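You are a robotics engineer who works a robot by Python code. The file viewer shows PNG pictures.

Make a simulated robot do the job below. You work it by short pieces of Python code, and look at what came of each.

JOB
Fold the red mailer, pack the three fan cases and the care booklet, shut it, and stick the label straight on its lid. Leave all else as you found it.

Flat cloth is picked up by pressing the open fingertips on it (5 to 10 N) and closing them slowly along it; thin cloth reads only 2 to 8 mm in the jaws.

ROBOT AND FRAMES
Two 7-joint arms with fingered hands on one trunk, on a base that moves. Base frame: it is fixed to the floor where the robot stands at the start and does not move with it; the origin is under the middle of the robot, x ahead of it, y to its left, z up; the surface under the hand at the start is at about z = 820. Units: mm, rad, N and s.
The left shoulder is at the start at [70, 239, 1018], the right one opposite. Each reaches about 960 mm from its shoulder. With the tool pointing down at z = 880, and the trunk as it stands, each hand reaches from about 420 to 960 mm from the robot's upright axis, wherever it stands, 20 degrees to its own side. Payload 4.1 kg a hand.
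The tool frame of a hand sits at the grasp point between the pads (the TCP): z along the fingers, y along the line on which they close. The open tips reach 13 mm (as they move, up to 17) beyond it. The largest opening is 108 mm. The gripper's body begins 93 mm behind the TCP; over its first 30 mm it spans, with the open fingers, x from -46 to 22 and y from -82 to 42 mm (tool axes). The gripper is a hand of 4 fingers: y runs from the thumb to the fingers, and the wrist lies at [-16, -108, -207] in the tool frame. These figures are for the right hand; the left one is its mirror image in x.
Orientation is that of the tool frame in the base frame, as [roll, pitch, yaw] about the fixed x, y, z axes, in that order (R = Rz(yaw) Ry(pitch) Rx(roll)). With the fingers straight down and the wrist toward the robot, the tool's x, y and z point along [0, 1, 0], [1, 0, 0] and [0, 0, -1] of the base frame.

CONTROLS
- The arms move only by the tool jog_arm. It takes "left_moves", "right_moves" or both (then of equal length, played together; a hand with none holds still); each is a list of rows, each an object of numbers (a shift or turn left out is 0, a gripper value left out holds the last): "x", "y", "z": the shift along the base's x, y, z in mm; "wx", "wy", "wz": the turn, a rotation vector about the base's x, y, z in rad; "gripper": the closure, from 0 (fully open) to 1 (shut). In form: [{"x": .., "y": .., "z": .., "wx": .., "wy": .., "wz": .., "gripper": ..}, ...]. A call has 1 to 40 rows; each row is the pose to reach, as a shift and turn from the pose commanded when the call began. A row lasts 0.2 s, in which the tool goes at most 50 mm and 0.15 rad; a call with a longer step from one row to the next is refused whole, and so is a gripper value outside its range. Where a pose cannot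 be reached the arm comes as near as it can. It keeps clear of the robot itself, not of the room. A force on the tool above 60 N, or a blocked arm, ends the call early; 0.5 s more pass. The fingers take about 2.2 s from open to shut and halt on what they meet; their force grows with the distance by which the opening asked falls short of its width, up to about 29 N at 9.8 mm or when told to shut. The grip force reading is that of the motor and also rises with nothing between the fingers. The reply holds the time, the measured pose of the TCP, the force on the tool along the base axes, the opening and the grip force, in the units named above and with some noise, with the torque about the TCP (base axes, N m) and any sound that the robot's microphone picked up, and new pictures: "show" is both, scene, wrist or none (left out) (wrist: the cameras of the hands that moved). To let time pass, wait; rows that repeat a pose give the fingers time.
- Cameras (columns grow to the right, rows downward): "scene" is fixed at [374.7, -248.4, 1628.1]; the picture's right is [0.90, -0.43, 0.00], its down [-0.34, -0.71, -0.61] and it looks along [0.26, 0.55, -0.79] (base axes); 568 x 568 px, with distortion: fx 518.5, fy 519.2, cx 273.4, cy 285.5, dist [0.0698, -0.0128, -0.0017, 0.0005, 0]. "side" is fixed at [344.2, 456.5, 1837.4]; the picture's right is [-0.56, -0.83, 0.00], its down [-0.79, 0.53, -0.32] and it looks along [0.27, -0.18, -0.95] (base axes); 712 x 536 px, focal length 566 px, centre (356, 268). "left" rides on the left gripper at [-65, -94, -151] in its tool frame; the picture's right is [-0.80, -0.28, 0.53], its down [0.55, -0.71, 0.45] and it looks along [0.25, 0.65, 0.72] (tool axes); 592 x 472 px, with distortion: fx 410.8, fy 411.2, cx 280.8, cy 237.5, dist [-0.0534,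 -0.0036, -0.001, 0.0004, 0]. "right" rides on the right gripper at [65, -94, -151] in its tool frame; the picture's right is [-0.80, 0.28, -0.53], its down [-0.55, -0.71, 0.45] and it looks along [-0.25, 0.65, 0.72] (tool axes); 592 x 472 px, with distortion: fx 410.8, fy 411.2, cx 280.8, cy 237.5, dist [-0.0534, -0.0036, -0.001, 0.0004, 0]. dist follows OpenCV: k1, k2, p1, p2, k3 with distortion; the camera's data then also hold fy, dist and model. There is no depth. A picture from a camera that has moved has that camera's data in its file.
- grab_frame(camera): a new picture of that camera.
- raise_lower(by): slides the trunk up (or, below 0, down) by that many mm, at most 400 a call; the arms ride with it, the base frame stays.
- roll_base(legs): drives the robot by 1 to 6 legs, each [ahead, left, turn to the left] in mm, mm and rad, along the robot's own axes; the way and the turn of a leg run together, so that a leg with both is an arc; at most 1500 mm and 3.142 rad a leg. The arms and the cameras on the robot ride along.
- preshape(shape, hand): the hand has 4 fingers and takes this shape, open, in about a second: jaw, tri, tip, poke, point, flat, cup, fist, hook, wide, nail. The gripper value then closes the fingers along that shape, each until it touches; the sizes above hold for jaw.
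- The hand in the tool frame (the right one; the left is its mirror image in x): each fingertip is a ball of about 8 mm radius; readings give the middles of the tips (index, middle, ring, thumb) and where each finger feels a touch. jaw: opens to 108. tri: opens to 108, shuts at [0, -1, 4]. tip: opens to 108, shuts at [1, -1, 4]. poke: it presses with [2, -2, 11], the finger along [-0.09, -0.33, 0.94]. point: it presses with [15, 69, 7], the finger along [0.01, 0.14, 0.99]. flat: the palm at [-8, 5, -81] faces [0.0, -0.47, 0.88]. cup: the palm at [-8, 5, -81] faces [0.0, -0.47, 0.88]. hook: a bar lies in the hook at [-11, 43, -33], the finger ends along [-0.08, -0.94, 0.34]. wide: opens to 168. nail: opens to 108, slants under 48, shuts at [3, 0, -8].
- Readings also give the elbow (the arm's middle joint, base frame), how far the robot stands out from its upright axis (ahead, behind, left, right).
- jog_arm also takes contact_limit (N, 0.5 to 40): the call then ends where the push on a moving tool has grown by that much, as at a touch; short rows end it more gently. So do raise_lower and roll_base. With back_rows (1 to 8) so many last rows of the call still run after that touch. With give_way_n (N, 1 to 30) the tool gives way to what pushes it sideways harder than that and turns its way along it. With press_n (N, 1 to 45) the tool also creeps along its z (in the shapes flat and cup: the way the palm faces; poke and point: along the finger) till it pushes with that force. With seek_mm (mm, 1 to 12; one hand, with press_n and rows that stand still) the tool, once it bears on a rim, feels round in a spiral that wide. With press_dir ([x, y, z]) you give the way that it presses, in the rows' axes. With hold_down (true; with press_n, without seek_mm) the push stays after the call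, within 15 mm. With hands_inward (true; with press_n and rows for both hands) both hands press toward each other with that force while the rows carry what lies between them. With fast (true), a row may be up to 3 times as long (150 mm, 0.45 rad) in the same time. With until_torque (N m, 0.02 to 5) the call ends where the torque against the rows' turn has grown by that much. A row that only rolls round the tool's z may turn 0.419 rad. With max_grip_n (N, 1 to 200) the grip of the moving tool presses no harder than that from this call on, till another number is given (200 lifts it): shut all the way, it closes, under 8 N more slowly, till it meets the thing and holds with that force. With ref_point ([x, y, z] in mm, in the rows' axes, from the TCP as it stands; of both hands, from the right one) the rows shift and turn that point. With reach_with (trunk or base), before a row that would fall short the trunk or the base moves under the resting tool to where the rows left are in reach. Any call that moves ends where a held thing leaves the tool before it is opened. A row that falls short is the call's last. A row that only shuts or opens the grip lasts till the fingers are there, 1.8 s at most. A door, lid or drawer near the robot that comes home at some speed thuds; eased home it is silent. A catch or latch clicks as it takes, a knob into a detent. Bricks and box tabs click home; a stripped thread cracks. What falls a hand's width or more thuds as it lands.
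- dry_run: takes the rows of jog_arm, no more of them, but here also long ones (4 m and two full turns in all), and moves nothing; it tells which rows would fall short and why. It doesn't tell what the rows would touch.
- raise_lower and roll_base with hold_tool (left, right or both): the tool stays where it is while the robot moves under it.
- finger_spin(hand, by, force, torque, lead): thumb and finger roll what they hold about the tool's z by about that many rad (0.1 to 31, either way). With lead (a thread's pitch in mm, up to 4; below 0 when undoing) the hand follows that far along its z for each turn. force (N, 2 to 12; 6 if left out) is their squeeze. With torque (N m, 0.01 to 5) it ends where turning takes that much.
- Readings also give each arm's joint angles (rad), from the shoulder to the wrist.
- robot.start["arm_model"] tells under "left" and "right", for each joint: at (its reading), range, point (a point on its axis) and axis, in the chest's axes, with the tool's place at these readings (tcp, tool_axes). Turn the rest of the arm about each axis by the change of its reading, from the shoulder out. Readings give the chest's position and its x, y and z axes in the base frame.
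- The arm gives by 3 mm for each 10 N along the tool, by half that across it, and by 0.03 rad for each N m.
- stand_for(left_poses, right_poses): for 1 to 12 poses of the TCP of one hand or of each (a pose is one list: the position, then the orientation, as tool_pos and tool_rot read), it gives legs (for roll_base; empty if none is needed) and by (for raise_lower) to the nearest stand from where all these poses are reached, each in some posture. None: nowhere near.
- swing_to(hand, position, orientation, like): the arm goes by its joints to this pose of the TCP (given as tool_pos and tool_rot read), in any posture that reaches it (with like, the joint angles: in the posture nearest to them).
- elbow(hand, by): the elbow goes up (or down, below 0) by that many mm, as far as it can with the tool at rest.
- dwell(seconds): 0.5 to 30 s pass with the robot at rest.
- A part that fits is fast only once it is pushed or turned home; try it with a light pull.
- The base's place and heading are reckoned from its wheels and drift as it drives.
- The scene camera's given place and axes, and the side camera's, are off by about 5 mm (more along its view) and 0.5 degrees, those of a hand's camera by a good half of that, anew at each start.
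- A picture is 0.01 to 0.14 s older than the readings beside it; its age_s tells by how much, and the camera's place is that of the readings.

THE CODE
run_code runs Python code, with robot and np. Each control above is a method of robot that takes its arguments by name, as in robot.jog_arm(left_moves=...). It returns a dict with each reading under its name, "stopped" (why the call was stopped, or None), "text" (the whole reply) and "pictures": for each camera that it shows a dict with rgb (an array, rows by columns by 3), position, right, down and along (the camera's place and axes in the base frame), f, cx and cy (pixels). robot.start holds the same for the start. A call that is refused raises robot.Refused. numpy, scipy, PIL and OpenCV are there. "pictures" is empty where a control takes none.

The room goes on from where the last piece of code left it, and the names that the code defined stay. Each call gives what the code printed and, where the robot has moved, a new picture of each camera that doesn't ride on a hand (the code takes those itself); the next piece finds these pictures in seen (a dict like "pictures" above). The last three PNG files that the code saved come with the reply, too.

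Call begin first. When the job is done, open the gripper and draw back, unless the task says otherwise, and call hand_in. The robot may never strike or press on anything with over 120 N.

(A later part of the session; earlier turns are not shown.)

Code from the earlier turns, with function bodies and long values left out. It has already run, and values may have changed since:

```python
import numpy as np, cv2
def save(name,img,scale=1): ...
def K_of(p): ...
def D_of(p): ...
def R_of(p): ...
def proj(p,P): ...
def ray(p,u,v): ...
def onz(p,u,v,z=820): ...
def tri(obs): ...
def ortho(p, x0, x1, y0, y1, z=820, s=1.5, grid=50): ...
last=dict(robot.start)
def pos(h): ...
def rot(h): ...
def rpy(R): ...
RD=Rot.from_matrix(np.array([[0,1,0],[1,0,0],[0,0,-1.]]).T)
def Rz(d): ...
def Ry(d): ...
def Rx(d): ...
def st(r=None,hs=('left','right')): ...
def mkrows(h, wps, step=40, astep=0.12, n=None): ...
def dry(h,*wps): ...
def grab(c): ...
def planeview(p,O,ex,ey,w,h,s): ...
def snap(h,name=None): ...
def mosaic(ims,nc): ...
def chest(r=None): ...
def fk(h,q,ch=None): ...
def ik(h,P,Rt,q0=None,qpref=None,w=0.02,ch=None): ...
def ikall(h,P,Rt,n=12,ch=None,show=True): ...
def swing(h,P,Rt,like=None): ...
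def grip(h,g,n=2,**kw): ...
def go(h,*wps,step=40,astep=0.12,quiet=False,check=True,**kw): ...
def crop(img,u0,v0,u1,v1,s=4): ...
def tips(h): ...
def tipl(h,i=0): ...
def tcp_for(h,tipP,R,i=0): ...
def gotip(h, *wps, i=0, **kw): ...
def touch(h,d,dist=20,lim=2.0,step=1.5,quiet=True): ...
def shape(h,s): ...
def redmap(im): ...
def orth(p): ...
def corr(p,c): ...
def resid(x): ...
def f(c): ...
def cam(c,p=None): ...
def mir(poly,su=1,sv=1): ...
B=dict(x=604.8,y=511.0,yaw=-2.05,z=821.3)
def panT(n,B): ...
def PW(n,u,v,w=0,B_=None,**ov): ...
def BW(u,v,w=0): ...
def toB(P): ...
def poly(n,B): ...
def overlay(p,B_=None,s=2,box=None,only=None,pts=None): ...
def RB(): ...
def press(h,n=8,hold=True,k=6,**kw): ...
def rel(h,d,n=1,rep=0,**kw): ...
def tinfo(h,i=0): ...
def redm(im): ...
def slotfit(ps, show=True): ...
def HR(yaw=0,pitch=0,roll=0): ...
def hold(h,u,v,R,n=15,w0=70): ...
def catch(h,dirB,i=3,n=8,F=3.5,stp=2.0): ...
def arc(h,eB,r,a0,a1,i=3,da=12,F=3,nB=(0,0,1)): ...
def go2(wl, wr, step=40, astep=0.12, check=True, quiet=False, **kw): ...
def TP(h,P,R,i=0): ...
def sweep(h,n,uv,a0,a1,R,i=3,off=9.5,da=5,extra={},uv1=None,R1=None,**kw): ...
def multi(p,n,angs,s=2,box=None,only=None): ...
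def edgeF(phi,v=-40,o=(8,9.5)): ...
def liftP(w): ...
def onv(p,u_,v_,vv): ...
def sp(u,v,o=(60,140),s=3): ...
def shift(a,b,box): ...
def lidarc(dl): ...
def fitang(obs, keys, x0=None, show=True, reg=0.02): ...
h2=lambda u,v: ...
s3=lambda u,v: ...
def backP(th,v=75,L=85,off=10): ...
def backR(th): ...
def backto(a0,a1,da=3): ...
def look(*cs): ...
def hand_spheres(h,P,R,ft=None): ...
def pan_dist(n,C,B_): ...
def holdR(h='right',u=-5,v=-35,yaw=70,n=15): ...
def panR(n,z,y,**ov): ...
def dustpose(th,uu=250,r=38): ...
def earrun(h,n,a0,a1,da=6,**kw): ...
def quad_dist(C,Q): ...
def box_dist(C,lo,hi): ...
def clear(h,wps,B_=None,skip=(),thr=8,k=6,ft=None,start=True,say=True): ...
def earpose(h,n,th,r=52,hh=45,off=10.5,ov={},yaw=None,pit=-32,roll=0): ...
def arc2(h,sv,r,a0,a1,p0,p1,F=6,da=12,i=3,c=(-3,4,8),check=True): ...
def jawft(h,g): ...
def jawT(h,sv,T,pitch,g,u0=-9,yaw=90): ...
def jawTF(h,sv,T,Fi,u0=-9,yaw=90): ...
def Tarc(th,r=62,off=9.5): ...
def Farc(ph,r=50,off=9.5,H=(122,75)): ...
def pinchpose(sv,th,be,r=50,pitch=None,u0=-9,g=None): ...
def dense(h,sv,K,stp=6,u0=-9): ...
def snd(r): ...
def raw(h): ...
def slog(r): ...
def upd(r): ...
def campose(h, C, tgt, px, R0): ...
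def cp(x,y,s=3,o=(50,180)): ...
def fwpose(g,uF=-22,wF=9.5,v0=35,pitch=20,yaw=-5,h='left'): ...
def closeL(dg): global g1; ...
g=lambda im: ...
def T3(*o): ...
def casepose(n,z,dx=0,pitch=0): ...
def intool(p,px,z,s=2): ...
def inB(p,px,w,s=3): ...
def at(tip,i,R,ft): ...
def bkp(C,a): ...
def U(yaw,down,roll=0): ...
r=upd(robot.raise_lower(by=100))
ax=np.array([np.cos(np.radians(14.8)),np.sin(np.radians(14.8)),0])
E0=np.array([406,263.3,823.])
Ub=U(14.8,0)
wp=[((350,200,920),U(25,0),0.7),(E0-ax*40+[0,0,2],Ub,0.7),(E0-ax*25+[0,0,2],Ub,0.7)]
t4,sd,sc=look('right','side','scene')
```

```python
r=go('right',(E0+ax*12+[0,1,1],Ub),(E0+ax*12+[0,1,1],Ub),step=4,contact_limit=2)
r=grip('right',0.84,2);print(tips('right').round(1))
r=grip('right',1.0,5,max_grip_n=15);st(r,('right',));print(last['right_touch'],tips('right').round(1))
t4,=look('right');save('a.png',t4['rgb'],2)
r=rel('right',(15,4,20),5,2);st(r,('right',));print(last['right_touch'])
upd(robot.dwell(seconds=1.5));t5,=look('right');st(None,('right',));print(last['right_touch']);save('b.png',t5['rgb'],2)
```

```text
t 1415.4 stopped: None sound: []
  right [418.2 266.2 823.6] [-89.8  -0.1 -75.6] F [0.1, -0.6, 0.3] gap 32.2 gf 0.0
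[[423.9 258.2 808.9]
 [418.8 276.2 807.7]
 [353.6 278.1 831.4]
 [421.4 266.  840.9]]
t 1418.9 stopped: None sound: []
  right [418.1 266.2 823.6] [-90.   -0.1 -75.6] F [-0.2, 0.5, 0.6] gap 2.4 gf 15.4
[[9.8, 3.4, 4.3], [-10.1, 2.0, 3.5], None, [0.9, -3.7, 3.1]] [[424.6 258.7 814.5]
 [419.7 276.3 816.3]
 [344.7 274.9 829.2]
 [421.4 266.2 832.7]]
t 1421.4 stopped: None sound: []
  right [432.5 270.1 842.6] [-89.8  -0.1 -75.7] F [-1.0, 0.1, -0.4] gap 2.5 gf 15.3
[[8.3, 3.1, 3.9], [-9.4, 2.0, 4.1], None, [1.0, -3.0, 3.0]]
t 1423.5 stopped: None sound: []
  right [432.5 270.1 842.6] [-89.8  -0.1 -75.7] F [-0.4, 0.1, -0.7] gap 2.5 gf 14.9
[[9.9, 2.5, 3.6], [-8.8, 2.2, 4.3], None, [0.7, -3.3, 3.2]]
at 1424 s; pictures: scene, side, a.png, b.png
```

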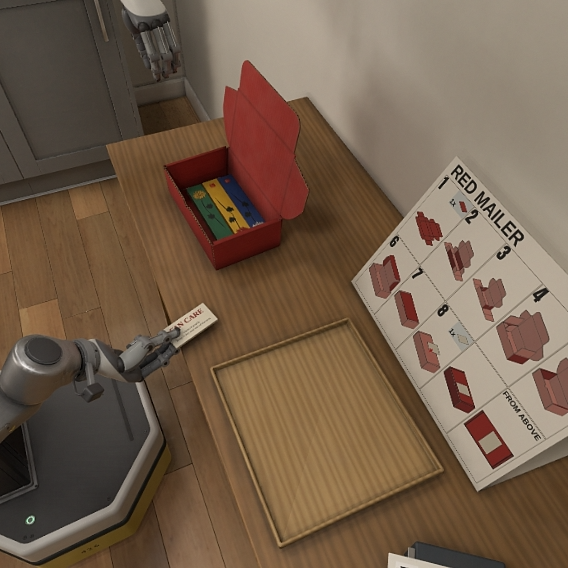

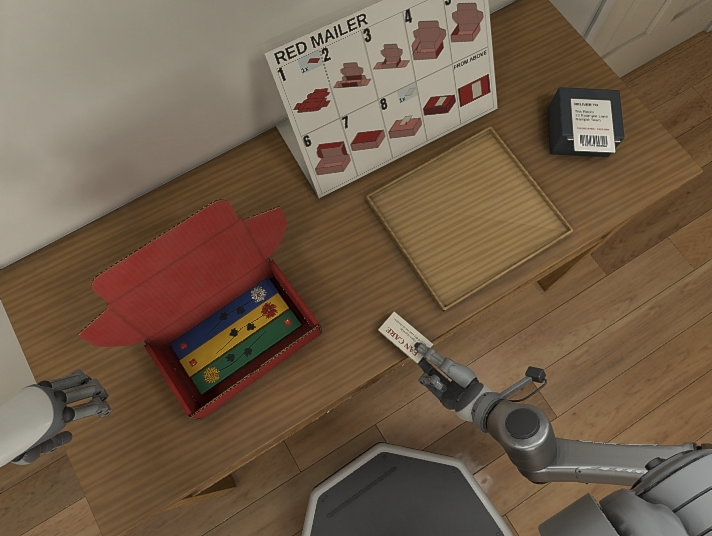

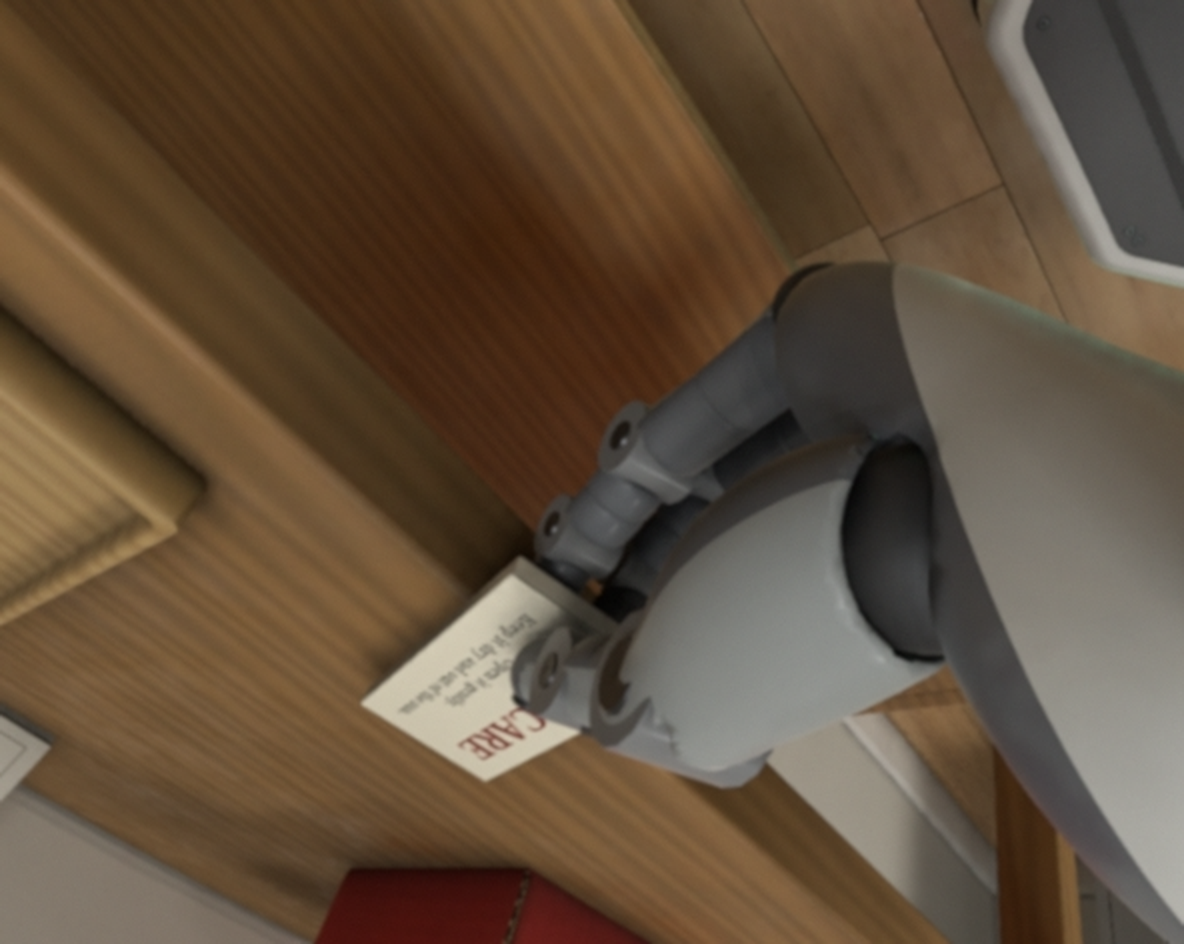

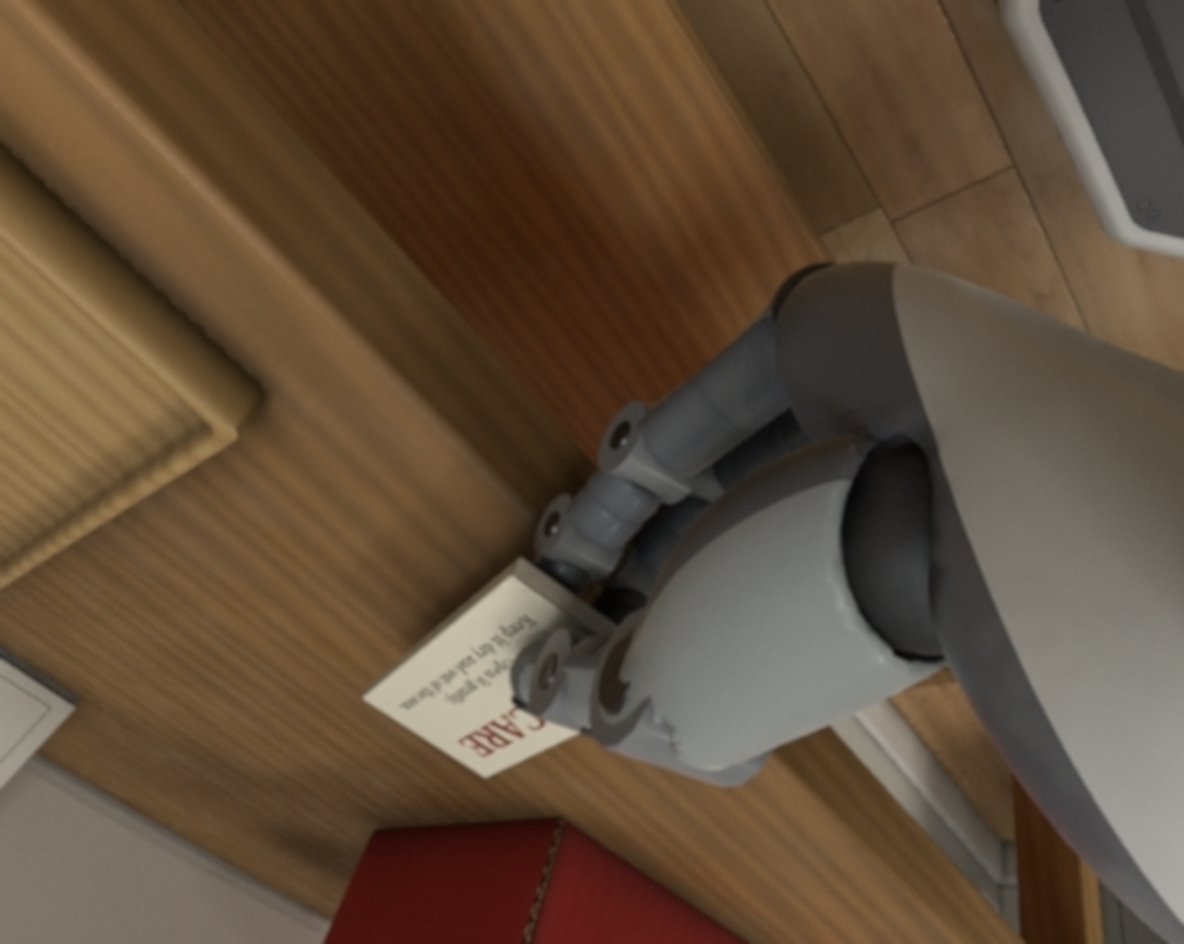

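```python
def UB(yaw,down,roll=0): return RB()*U(yaw,down,roll)
r=go('right',(pos('right')+[-3,0,40],Ub),(pos('right')+[0,0,95],Ub),((500,270,950),U(55,8)),step=20,astep=0.08)
assert not r['stopped']
wp=[(BW(5,-200,150),UB(90,18)),(BW(8,-40,145),UB(90,28)),(BW(8,15,100),UB(90,30))]
clear('right',wp,thr=12)
r=go('right',*wp,step=20,astep=0.08);print(last['right_touch'],last['right_joint angles'])
for v,w,d in[(20,60,30),(0,60,30),(-10,62,30),(-10,70,35)]:
    print(v,w,d,end=' ');clear('right',[(BW(8,v,w),UB(90,d))],start=False,thr=25)
b1,sd=look('right','side');save('a.png',g(overlay(b1,s=2)))
```

```text
t 1427.8 stopped: None sound: []
  right [499.9 270.6 951.4] [-98.3  -0.1 -34.8] F [0.2, 0.5, -0.1] gap 2.1 gf 15.4
clear right {}
t 1433.4 stopped: None sound: []
  right [630.7 541.7 921.3] [-120.     0.     2.9] F [0.3, 0.2, 0.4] gap 3.4 gf 15.4
[[9.5, 2.1, 3.0], [-8.3, 1.7, 4.0], None, [1.3, -4.0, 2.3]] [1.696, 0.463, -2.466, 1.693, 0.112, 0.096, -1.78]
20 60 30 clear right {'lid': (12.0, 'cam', 1.0), 'tuck': (12.0, 'cam', 1.0)}
0 60 30 clear right {'lid': (12.0, 'cam', 1.0), 'tuck': (12.0, 'cam', 1.0), 'efR': (16.9, 'palm', 1.0), 'ebR': (17.7, 'palm', 1.0), 'sR': (17.2, 'palm', 0.0), 'rR': (11.3, 'palm', 1.0), 'iR': (11.3, 'palm', 1.0)}
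-10 62 30 clear right {'lid': (12.4, 'cam', 0.0), 'tuck': (12.4, 'cam', 1.0), 'efR': (8.2, 'palm', 1.0), 'ebR': (9.3, 'palm', 0.0), 'dR': (20.3, 'cam', 0.0), 'sR': (7.6, 'palm', 1.0), 'rR': (1.7, 'palm', 1.0), 'iR': (1.7, 'palm', 1.0)}
-10 70 35 clear right {'lid': (18.7, 'cam', 0.0), 'tuck': (15.4, 'cam', 0.0), 'efR': (17.4, 'palm', 1.0), 'ebR': (19.3, 'palm', 0.0), 'sR': (14.8, 'palm', 0.0), 'rR': (9.9, 'palm', 1.0), 'iR': (9.9, 'palm', 1.0)}
at 1434 s; pictures: scene, side, a.png
```

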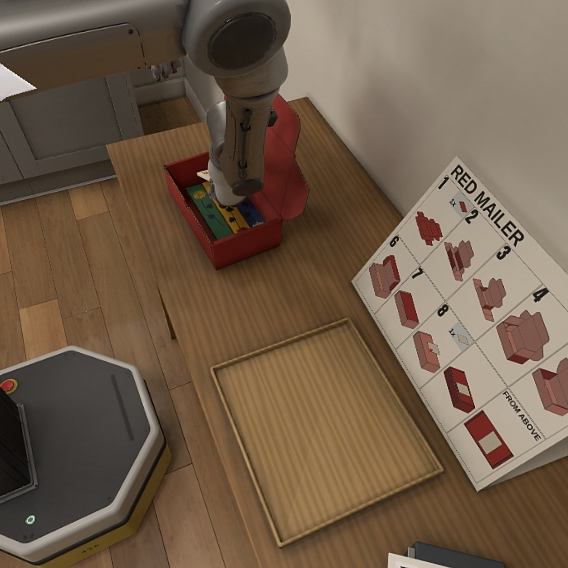

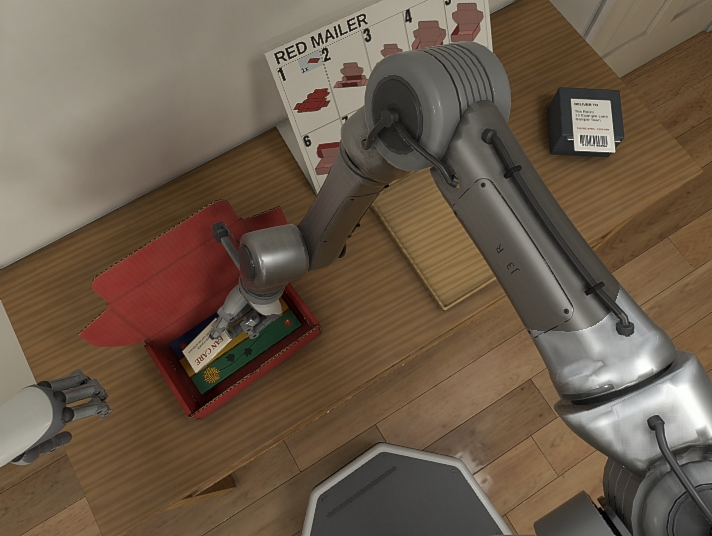

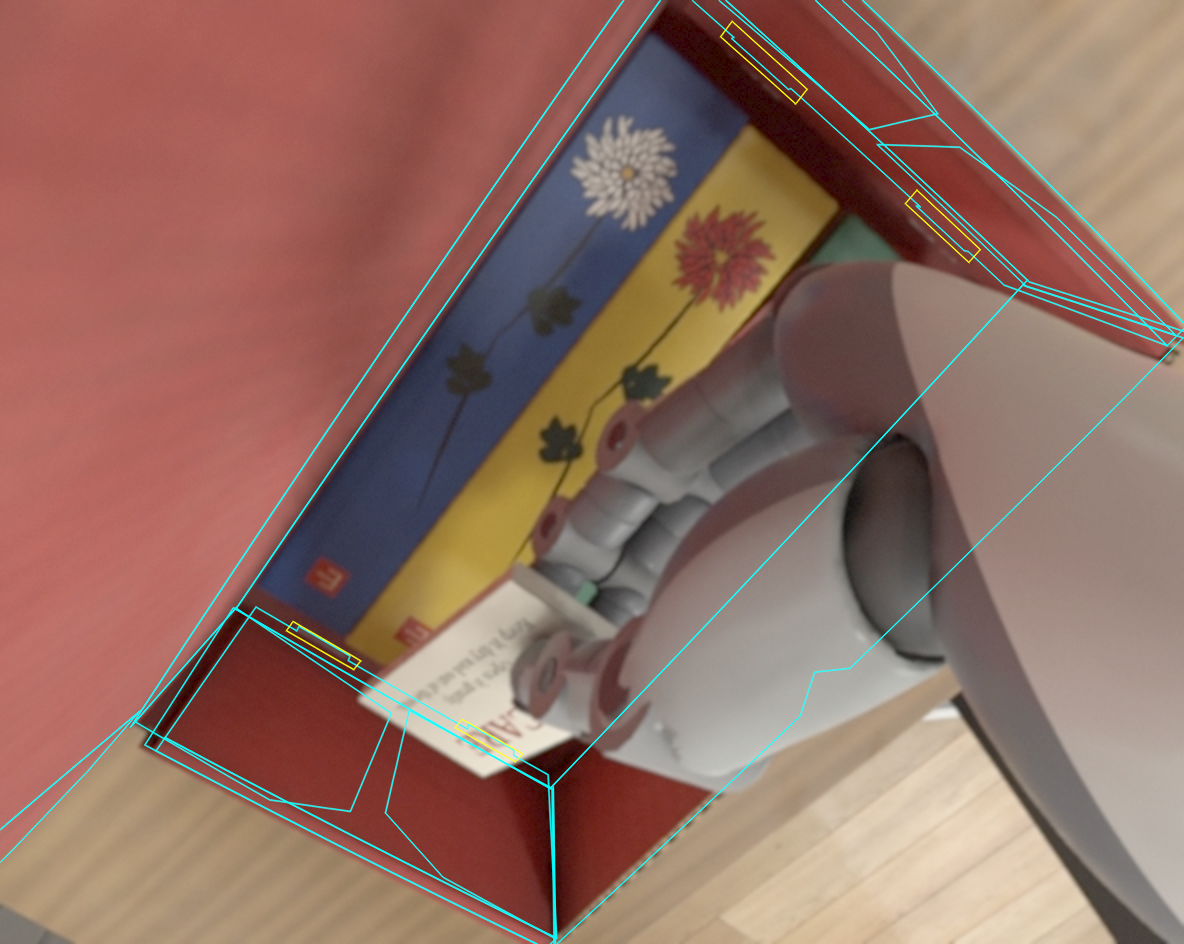

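```python
go('right',(BW(7,18,72),UB(90,30)),step=10)
r=touch('right',(0,0,-1),dist=13,lim=1.5,step=1);st(r,('right',));print(toB(pos('right')).round(1),last['right_touch'])
r=grip('right',0.88,4);print(last['right_touch'])
b1,=look('right');save('a.png',g(b1['rgb']),2)
p=toB(pos('right'))
r=go('right',(BW(p[0],p[1]-22,p[2]+4),UB(90,34)),(BW(p[0],p[1]-30,p[2]+14),UB(90,38)),step=2,contact_limit=3);print(last['right_touch'])
b2,sd=look('right','side');save('b.png',g(b2['rgb']),2)
```

```text
t 1435.1 stopped: None sound: []
  right [632.  540.8 892.7] [-120.    -0.1    2.8] F [-0.3, -0.1, -0.8] gap 3.4 gf 14.9
t 1438.2 stopped: None sound: []
  right [632.  542.2 879.3] [-120.     0.     2.9] F [0.0, 0.3, -0.4] gap 3.4 gf 14.8
[ 8.6 16.6 58. ] [[10.0, 2.7, 3.6], [-8.0, 2.2, 3.8], None, [0.9, -3.7, 3.0]]
None
t 1445.1 stopped: None sound: []
  right [633.6 511.5 893. ] [-127.7    0.3    2.6] F [0.1, 0.3, -0.2] gap 13.6 gf 0.1
None
at 1446 s; pictures: scene, side, a.png, b.png
```

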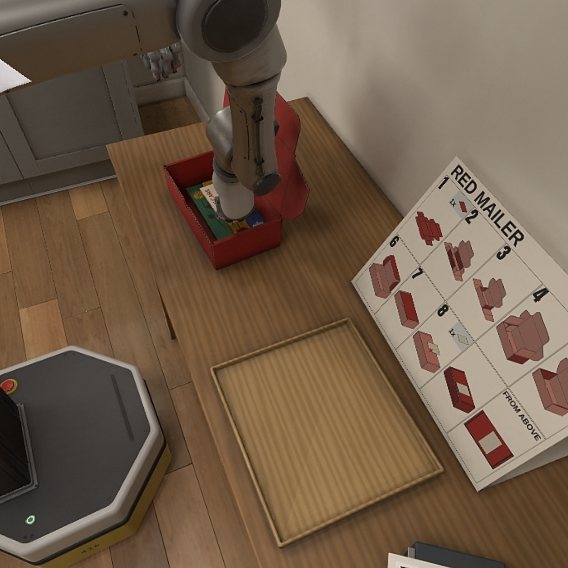

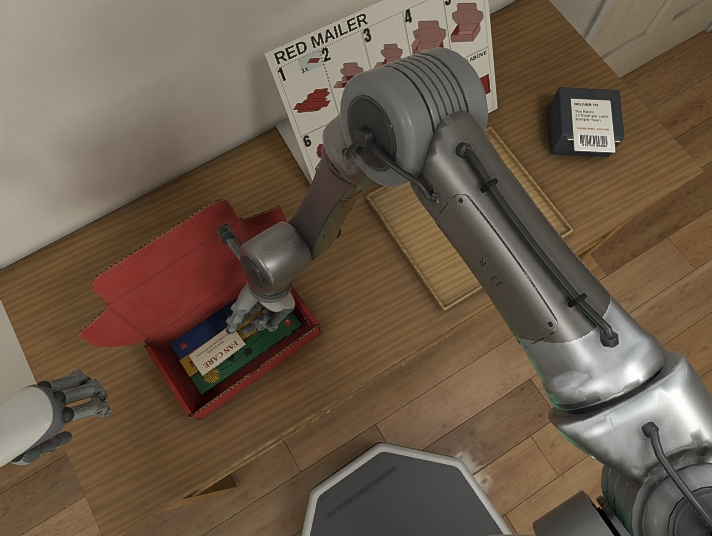

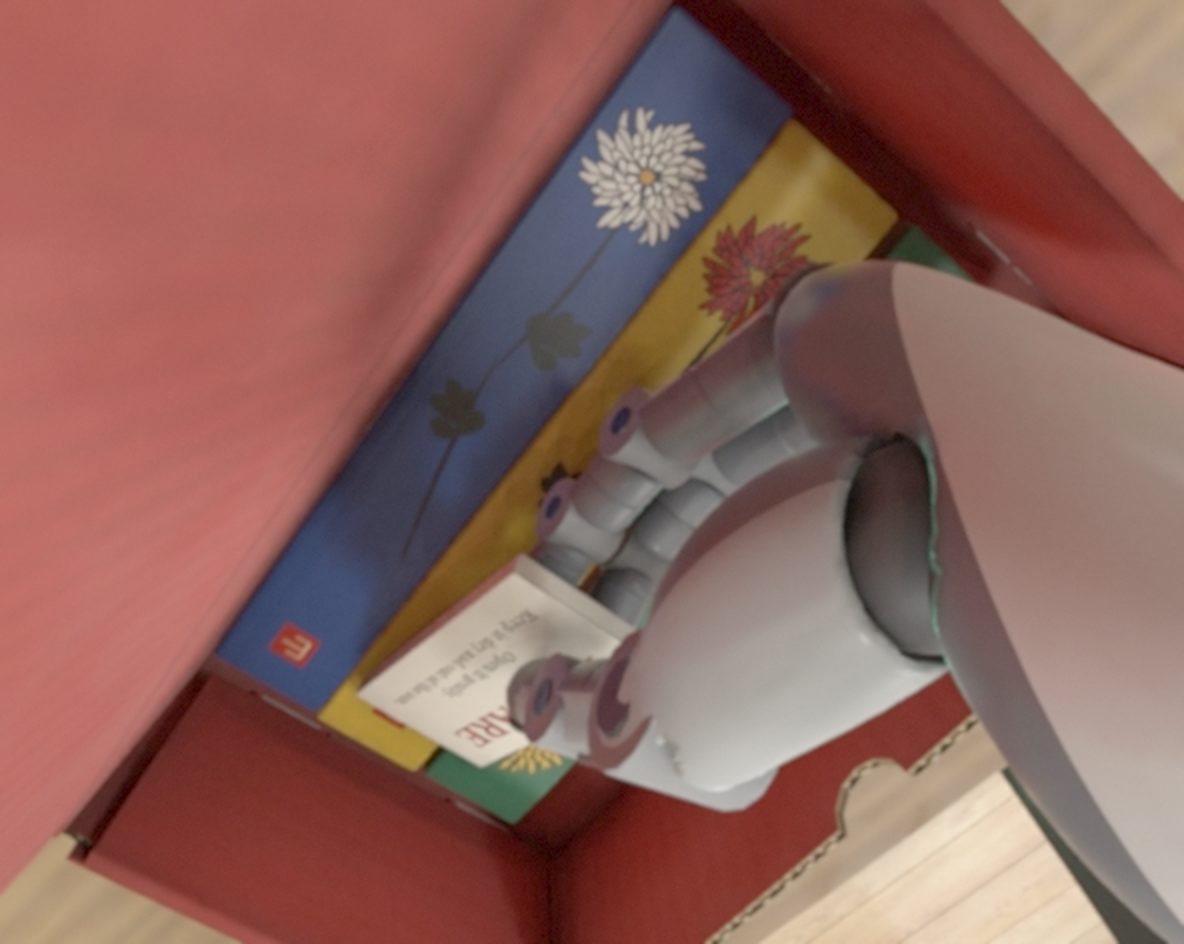

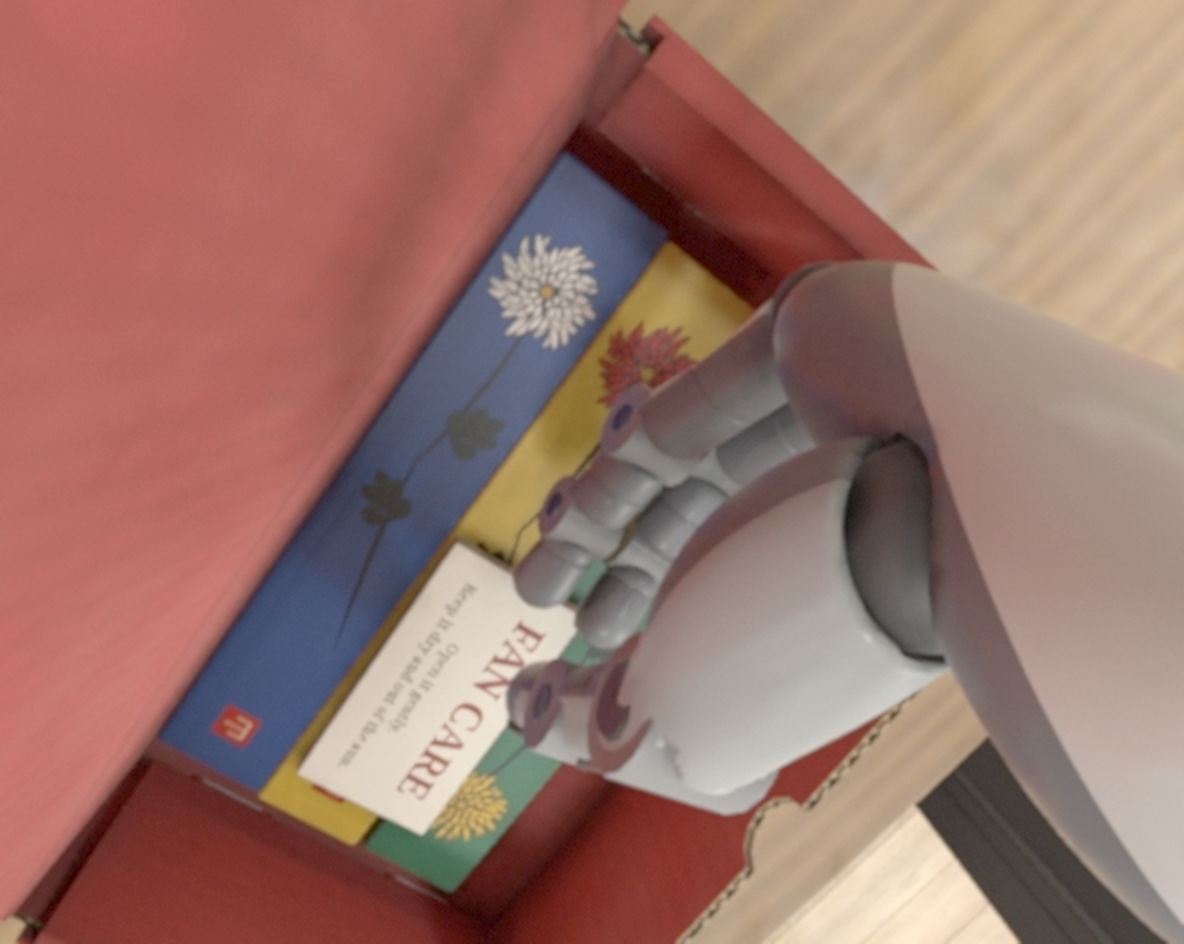

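```python
wp=[(BW(0,-15,130),UB(90,35)),(BW(-40,-120,180),UB(90,30)),((500,250,1040),U(80,25))]
clear('right',wp,thr=12)
r=go('right',*wp,step=30);print(last['right_joint angles'])
sd,sc=look('side','scene')
save('a.png',g(overlay(sd,s=5,box=(70,185,340,435))));save('b.png',g(overlay(sc,s=5,box=(150,50,320,280))))
```

```text
clear right {}
t 1449.6 stopped: None sound: []
  right [ 499.7  249.5 1039.9] [-115.3    0.2   -9.8] F [-1.0, -0.1, 0.2] gap 13.6 gf 0.2
[1.709, 1.539, -2.475, 2.14, -0.967, 0.344, -1.264]
at 1450 s; pictures: scene, side, a.png, b.png
```

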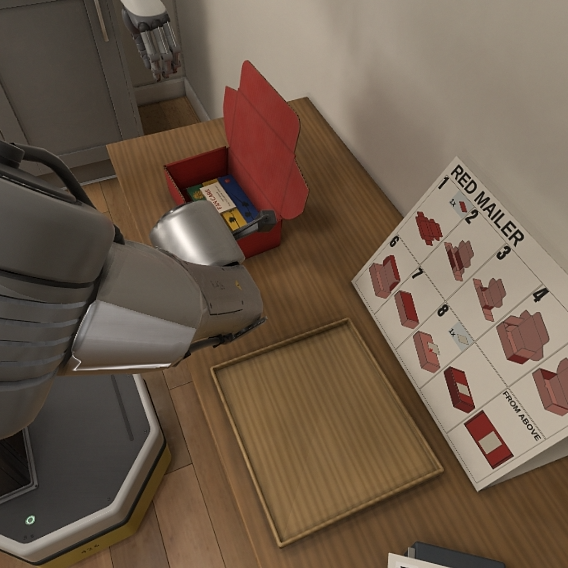

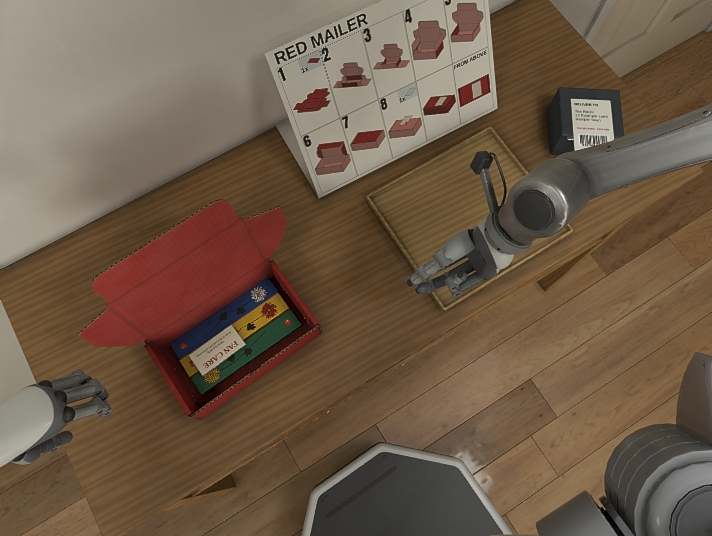

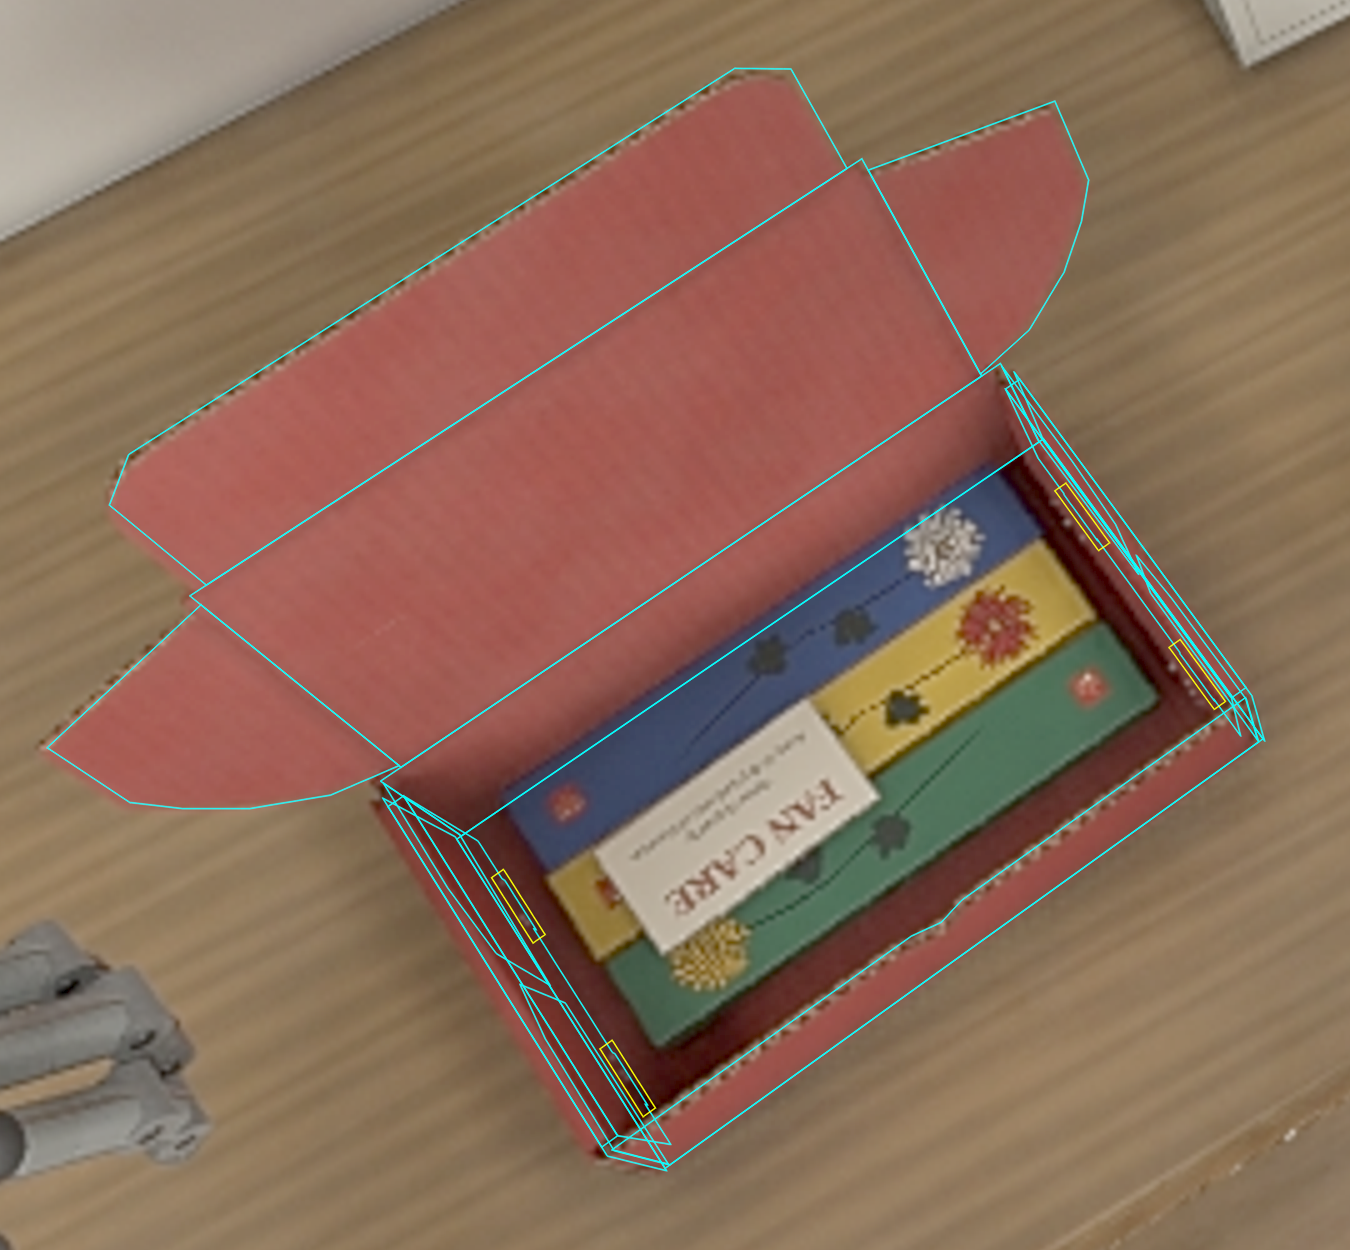

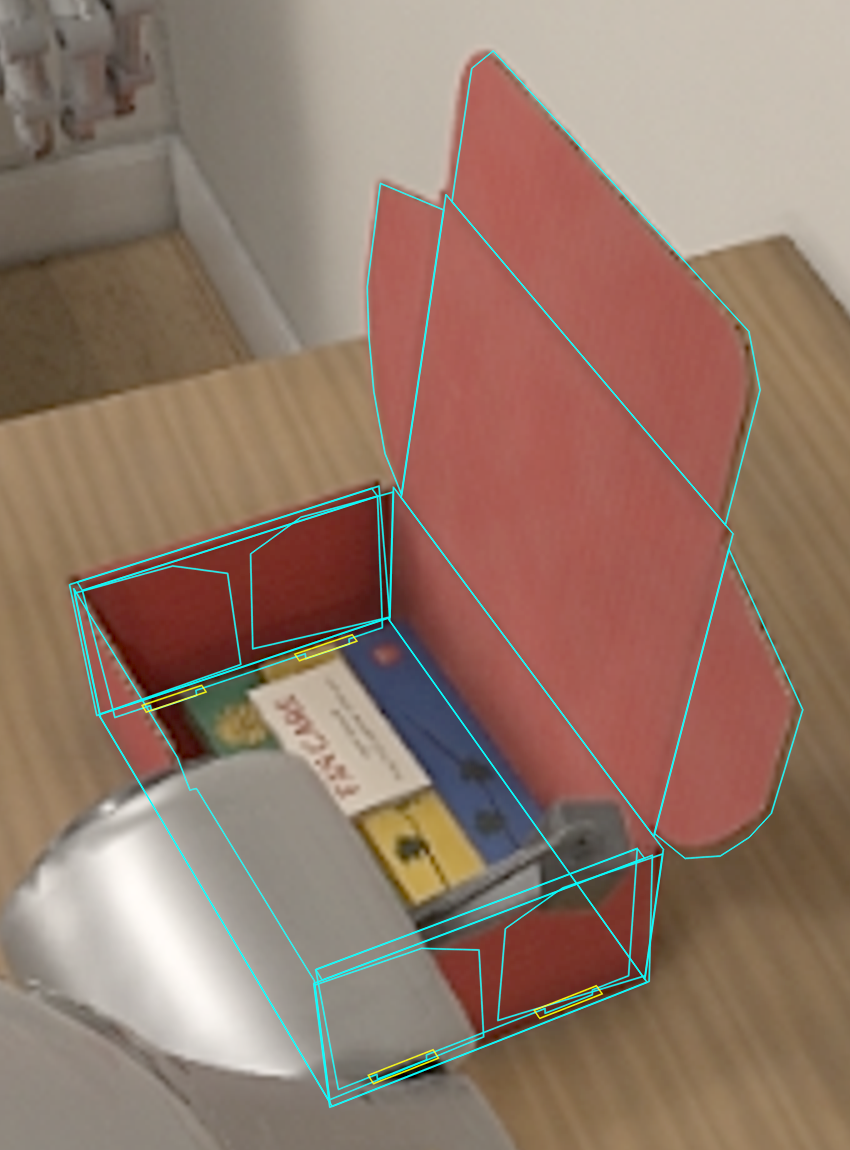

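```python
B.update(x=623.8,y=527,lid=-5.5)
if '_hs0' not in globals(): _hs0=hand_spheres
def hand_spheres(h,P,R,ft=None):
    C,r_,nm=_hs0(h,P,R,ft)
    f=np.array(last[h+'_fingertips'] if ft is None else ft,float)
    if f[0][1]>55 and f[1][2]<-40:
        m=np.array([1,1,1.]) if h=='right' else np.array([-1,1,1.])
        ex=np.array([(-36,24,-38),(-12,24,-36),(11,-5,-33),(8,-30,-60)],float)*m
        C=np.vstack([C,np.array(P)+R.apply(ex)]);r_=np.r_[r_,12,12,12,14];nm=nm+['knR','knM','thk','thk2']
    return C,r_,nm
FTP={'right':np.array([[15.7,66.9,-0.2],[-10.9,-8.5,-62],[-27.2,-10.2,-68.2],[11.4,33.6,-28.8]])};FTP['left']=FTP['right']*[-1,1,1]
def dpt(h,s,d,phi,lam,off=9.5):
    sv=-1 if h=='right' else 1;n='dR' if h=='right' else 'dL'
    return PW(n,144.5+s,sv*(117.5+d),-off,**{n:phi,'lid':B['lid']+lam})
def PR(h,pitch=-15,roll=20,yaw=90): return HR(yaw,pitch,roll) if h=='right' else HR(-yaw,pitch,-roll)
def ptp(h,tip,R): return (np.array(tip)-R.apply(FTP[h][0]),R)
lamf=lambda ph:np.interp(ph,[0,20,38,60,80,97],[0,11,16,12,7,4])
def dustpath(h,p1=90):
    out=[]
    for ph in np.r_[np.arange(0,p1,7.5),p1]:
        R=PR(h,np.interp(ph,[0,45],[-15,-20]),np.interp(ph,[0,60],[22,5]))
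        out.append((ph,ptp(h,dpt(h,65,45,ph,lamf(ph)),R)))
    return out
for ph,w in dustpath('right')[::2]:
    print(ph,toB(w[0]).round(),end=' ');clear('right',[w],B_={**B,'dR':ph,'lid':B['lid']+lamf(ph)},ft=FTP['right'],start=False,thr=10,skip=('other',))
w0=ptp('right',dpt('right',65,45,0,0,off=25),PR('right',-15,22))
ikall('right',*w0,n=14);print()
ikall('right',*dustpath('right')[-1][1],n=14)
for yw in(-30,-50,-70):
    print(yw,end=' ');clear('left',[(BW(-15,-20,33),HR(yw,0))],B_={**B,'lid':15},ft=jawft('left',0.97),start=False,thr=25,skip=('other','floor'))
print(last['left_joint angles'])
```

```text
0.0 [ 115. -226.  111.] clear right {'dR': (-0.0, 'tip0', 1.0), 'card': (-18.2, 'wrist', 1.0)}
15.0 [  94. -226.  114.] clear right {'dR': (0.0, 'tip0', 0.0)}
30.0 [  76. -224.  112.] clear right {'dR': (-0.0, 'tip0', 1.0)}
45.0 [  65. -218.  110.] clear right {'dR': (-0.0, 'tip0', 1.0)}
60.0 [  59. -211.  113.] clear right {'dR': (0.0, 'tip0', 0.0)}
75.0 [  56. -201.  115.] clear right {'dR': (0.0, 'tip0', 0.0)}
90.0 [  56. -189.  118.] clear right {'dR': (0.0, 'tip0', 0.0)}

right [ 1.55  0.67 -2.33  1.1  -2.68 -1.02 -2.14] elbow [ 533.  142. 1363.] wrist [ 731.  171. 1094.]
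right [ 0.9   0.82 -1.27  1.08 -0.64  1.09  1.4 ] elbow [ 441.   40. 1194.] wrist [ 732.  171. 1094.]
right [ 0.65  0.64 -0.5   1.42  1.79 -1.37 -1.14] elbow [ 404.   69. 1113.] wrist [ 732.  171. 1094.]
right [ 0.59  0.51 -0.29  1.42  1.61 -1.54 -1.12] elbow [ 394.  104. 1079.] wrist [ 732.  171. 1094.]
right [ 0.79  0.75 -0.98  1.03 -0.9   1.21  1.51] elbow [ 427.   52. 1157.] wrist [ 732.  171. 1094.]
-30 clear left {'front': (20.1, 'th', 0.0), 'lid': (23.9, 'palm', 1.0), 'table': (22.3, 'tip0', 1.0)}
-50 clear left {'lid': (23.2, 'palm', 0.0), 'table': (22.3, 'tip0', 1.0)}
-70 clear left {'table': (22.3, 'tip0', 1.0)}
[1.56, 1.421, -2.176, 1.957, -0.237, 0.454, 1.328]
at 1450 s; pictures: none, as the robot has not moved
```

```python
def dustpath(h,p1=90,y0=72):
    out=[]
    for ph in np.r_[np.arange(0,p1,7.5),p1]:
        R=PR(h,np.interp(ph,[0,45],[-10,-20]),np.interp(ph,[0,60],[20,3]),np.interp(ph,[0,45],[y0,88]))
        out.append((ph,ptp(h,dpt(h,65,np.interp(ph,[0,45],[50,45]),ph,lamf(ph)),R)))
    return out
for ph,w in dustpath('right')[::2]:
    print(ph,toB(w[0]).round(),end=' ');Bq={**B,'dR':ph,'lid':B['lid']+lamf(ph)}
    c=clear('right',[w],B_=Bq,ft=FTP['right'],start=False,thr=25,skip=('other','dR'),say=False)
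    C,r_,nm=hand_spheres('right',*w,FTP['right']);d=pan_dist('dR',C,Bq)-r_;o=np.argsort(d)[:4]
    print(c,[(nm[j],round(d[j],1)) for j in o])
R0=PR('right',-10,20,72)
wA=ptp('right',dpt('right',80,120,0,0,off=15),R0);w0=ptp('right',dpt('right',65,50,0,0,off=19),R0)
for w in(wA,w0): clear('right',[w],ft=FTP['right'],start=False,thr=25,skip=('other',));ikall('right',*w,n=10)
ikall('right',BW(-40,-270,200),HR(70,-10),n=14);print()
ikall('right',*dustpath('right')[-1][1],n=14);
```

```text
0.0 [  94. -234.  118.] {} [('tip0', np.float64(0.0)), ('f0', np.float64(1.9)), ('f0', np.float64(4.6)), ('f0', np.float64(6.4))]
15.0 [  79. -232.  118.] {} [('tip0', np.float64(0.0)), ('f0', np.float64(3.2)), ('f0', np.float64(7.4)), ('f0', np.float64(10.5))]
30.0 [  67. -227.  114.] {} [('tip0', np.float64(-0.0)), ('f0', np.float64(3.9)), ('f0', np.float64(8.6)), ('f0', np.float64(12.3))]
45.0 [  63. -219.  111.] {} [('tip0', np.float64(-0.0)), ('f0', np.float64(3.6)), ('f0', np.float64(8.1)), ('f0', np.float64(11.5))]
60.0 [  57. -211.  113.] {} [('tip0', np.float64(0.0)), ('f0', np.float64(2.5)), ('f0', np.float64(5.9)), ('f0', np.float64(8.2))]
75.0 [  54. -201.  116.] {} [('tip0', np.float64(0.0)), ('f0', np.float64(2.1)), ('f0', np.float64(5.1)), ('f0', np.float64(7.0))]
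90.0 [  54. -190.  118.] {} [('tip0', np.float64(0.0)), ('f0', np.float64(1.9)), ('f0', np.float64(4.8)), ('f0', np.float64(6.6))]
clear right {}
right [ 1.46  0.64 -2.39  0.67 -2.76 -1.3  -1.68] elbow [ 531.  139. 1326.] wrist [ 787.   72. 1120.]
right [ 1.04  0.8  -1.46  0.65 -0.49  1.33  1.58] elbow [ 469.   60. 1225.] wrist [ 788.   72. 1120.]
right [1.39 0.15 2.31 1.01 1.92 1.85 0.91] elbow [ 540.  267. 1257.] wrist [ 788.   72. 1120.]
right [ 0.8   0.62 -0.35  1.02  1.66 -1.61 -0.99] elbow [ 445.   84. 1151.] wrist [ 787.   72. 1120.]
right [ 0.88  0.75 -0.67  1.01  1.94 -1.44 -1.03] elbow [ 452.   57. 1191.] wrist [ 787.   72. 1120.]
right [ 0.77  0.51 -0.12  1.02  1.44 -1.74 -0.99] elbow [ 446.  113. 1130.] wrist [ 787.   72. 1120.]
clear right {'dR': (9.5, 'tip0', 0.0)}
right [ 1.5   0.57 -2.39  0.77 -2.72 -1.16 -1.67] elbow [ 540.  168. 1332.] wrist [ 785.  142. 1104.]
right [ 1.02  0.74 -1.39  0.75 -0.59  1.21  1.68] elbow [ 474.   77. 1210.] wrist [ 785.  142. 1104.]
right [1.42 0.01 2.33 1.11 1.98 1.8  0.93] elbow [ 535.  323. 1254.] wrist [ 785.  142. 1104.]
right [ 0.77  0.54 -0.39  1.12  1.6  -1.52 -0.89] elbow [ 443.  109. 1129.] wrist [ 785.  142. 1104.]
right [ 0.85  0.67 -0.69  1.11  1.87 -1.35 -0.92] elbow [ 453.   79. 1169.] wrist [ 785.  142. 1104.]
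right [ 0.69  1.32 -1.04  1.78 -1.02  0.69  2.01] elbow [ 315.  -87. 1278.] wrist [ 570.  115. 1206.]
right [ 0.9   1.38 -1.36  1.82 -0.81  0.55  1.86] elbow [ 329.  -86. 1321.] wrist [ 570.  115. 1206.]
right [ 1.79 -0.11  2.52  2.14  1.95  1.86  0.12] elbow [ 524.  411. 1374.] wrist [ 571.  114. 1206.]
right [ 1.88  1.12 -2.47  1.85 -2.63 -0.42 -2.17] elbow [ 436.   27. 1500.] wrist [ 570.  114. 1206.]
right [ 0.4   1.15 -0.5   2.15  1.59 -0.96 -0.52] elbow [ 283.  -75. 1197.] wrist [ 570.  114. 1206.]
right [ 0.27  0.84 -0.18  2.14  1.45 -1.33 -0.54] elbow [ 272.  -17. 1097.] wrist [ 570.  114. 1206.]
right [ 0.44  1.13 -0.57  1.75 -1.32  0.97  2.17] elbow [ 294.  -69. 1193.] wrist [ 570.  115. 1206.]

right [ 1.55  0.71 -2.31  1.18 -2.66 -0.94 -2.18] elbow [ 528.  129. 1370.] wrist [ 716.  168. 1096.]
right [ 0.86  0.86 -1.24  1.15 -0.67  1.01  1.43] elbow [ 429.   28. 1192.] wrist [ 716.  168. 1096.]
right [ 0.59  0.61 -0.41  1.5   1.7  -1.37 -1.1 ] elbow [ 386.   72. 1093.] wrist [ 716.  168. 1096.]
right [ 0.74  0.77 -0.93  1.1  -0.95  1.15  1.54] elbow [ 413.   42. 1150.] wrist [ 716.  168. 1096.]
at 1450 s; pictures: none, as the robot has not moved
```

```python
go('right',((460,130,1060),U(70,25)))
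swing('right',(480,130,1060),HR(70,-10),like=[0.7,1.5,-1.2,1.9,-0.8,0.5,1.9])
shape('right','point')
grip('left',0.97,2,max_grip_n=200)
RL=HR(-60,0)
wp=[(BW(-60,150,170),RL),(BW(-25,-10,130),RL),(BW(-12,-25,60),RL),(BW(-12,-25,42),RL)]
clear('left',wp,thr=15)
go('left',*wp,step=30);print(last['left_joint angles'],last['left_elbow'])
touch('left',(0,0,-1),15,lim=3);r=press('left',14);tinfo('left');print(last['left_touch'])
l1,sd=look('left','side');save('a.png',g(overlay(l1,s=2)))
```

```text
t 1451.6 stopped: None sound: []
  right [ 459.6  128.9 1060.7] [-114.6   -0.2  -20. ] F [0.3, -0.3, 0.2] gap 13.6 gf 0.0
t 1454.8 stopped: None sound: []
  right [ 481.   129.2 1058.6] [170.2  -0.3 162.7] F [-0.4, 1.0, -0.4] gap 13.6 gf 0.1
[0.344, 1.833, -1.023, 2.033, -0.4, 0.637, 1.312]
clear left {}
t 1463.2 stopped: None sound: []
  left [612.6 501.5 864.1] [180.    0.   32.9] F [-0.1, 0.6, 0.5] gap 5.1 gf 0.0
[1.372, 0.625, -2.169, 1.77, -0.059, -0.394, 1.745] [531.7, 852.8, 1300.2]
left tip [-13.5 -38.4  26.1] F [ 0.3 -0.6 13.9] touch [[-5.7, 9.9, 13.1], [14.2, 7.3, 12.8], None, [-5.4, -10.4, 13.4]]  []
[[-5.7, 9.9, 13.1], [14.2, 7.3, 12.8], None, [-5.4, -10.4, 13.4]]
at 1468 s; pictures: scene, side, a.png
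```

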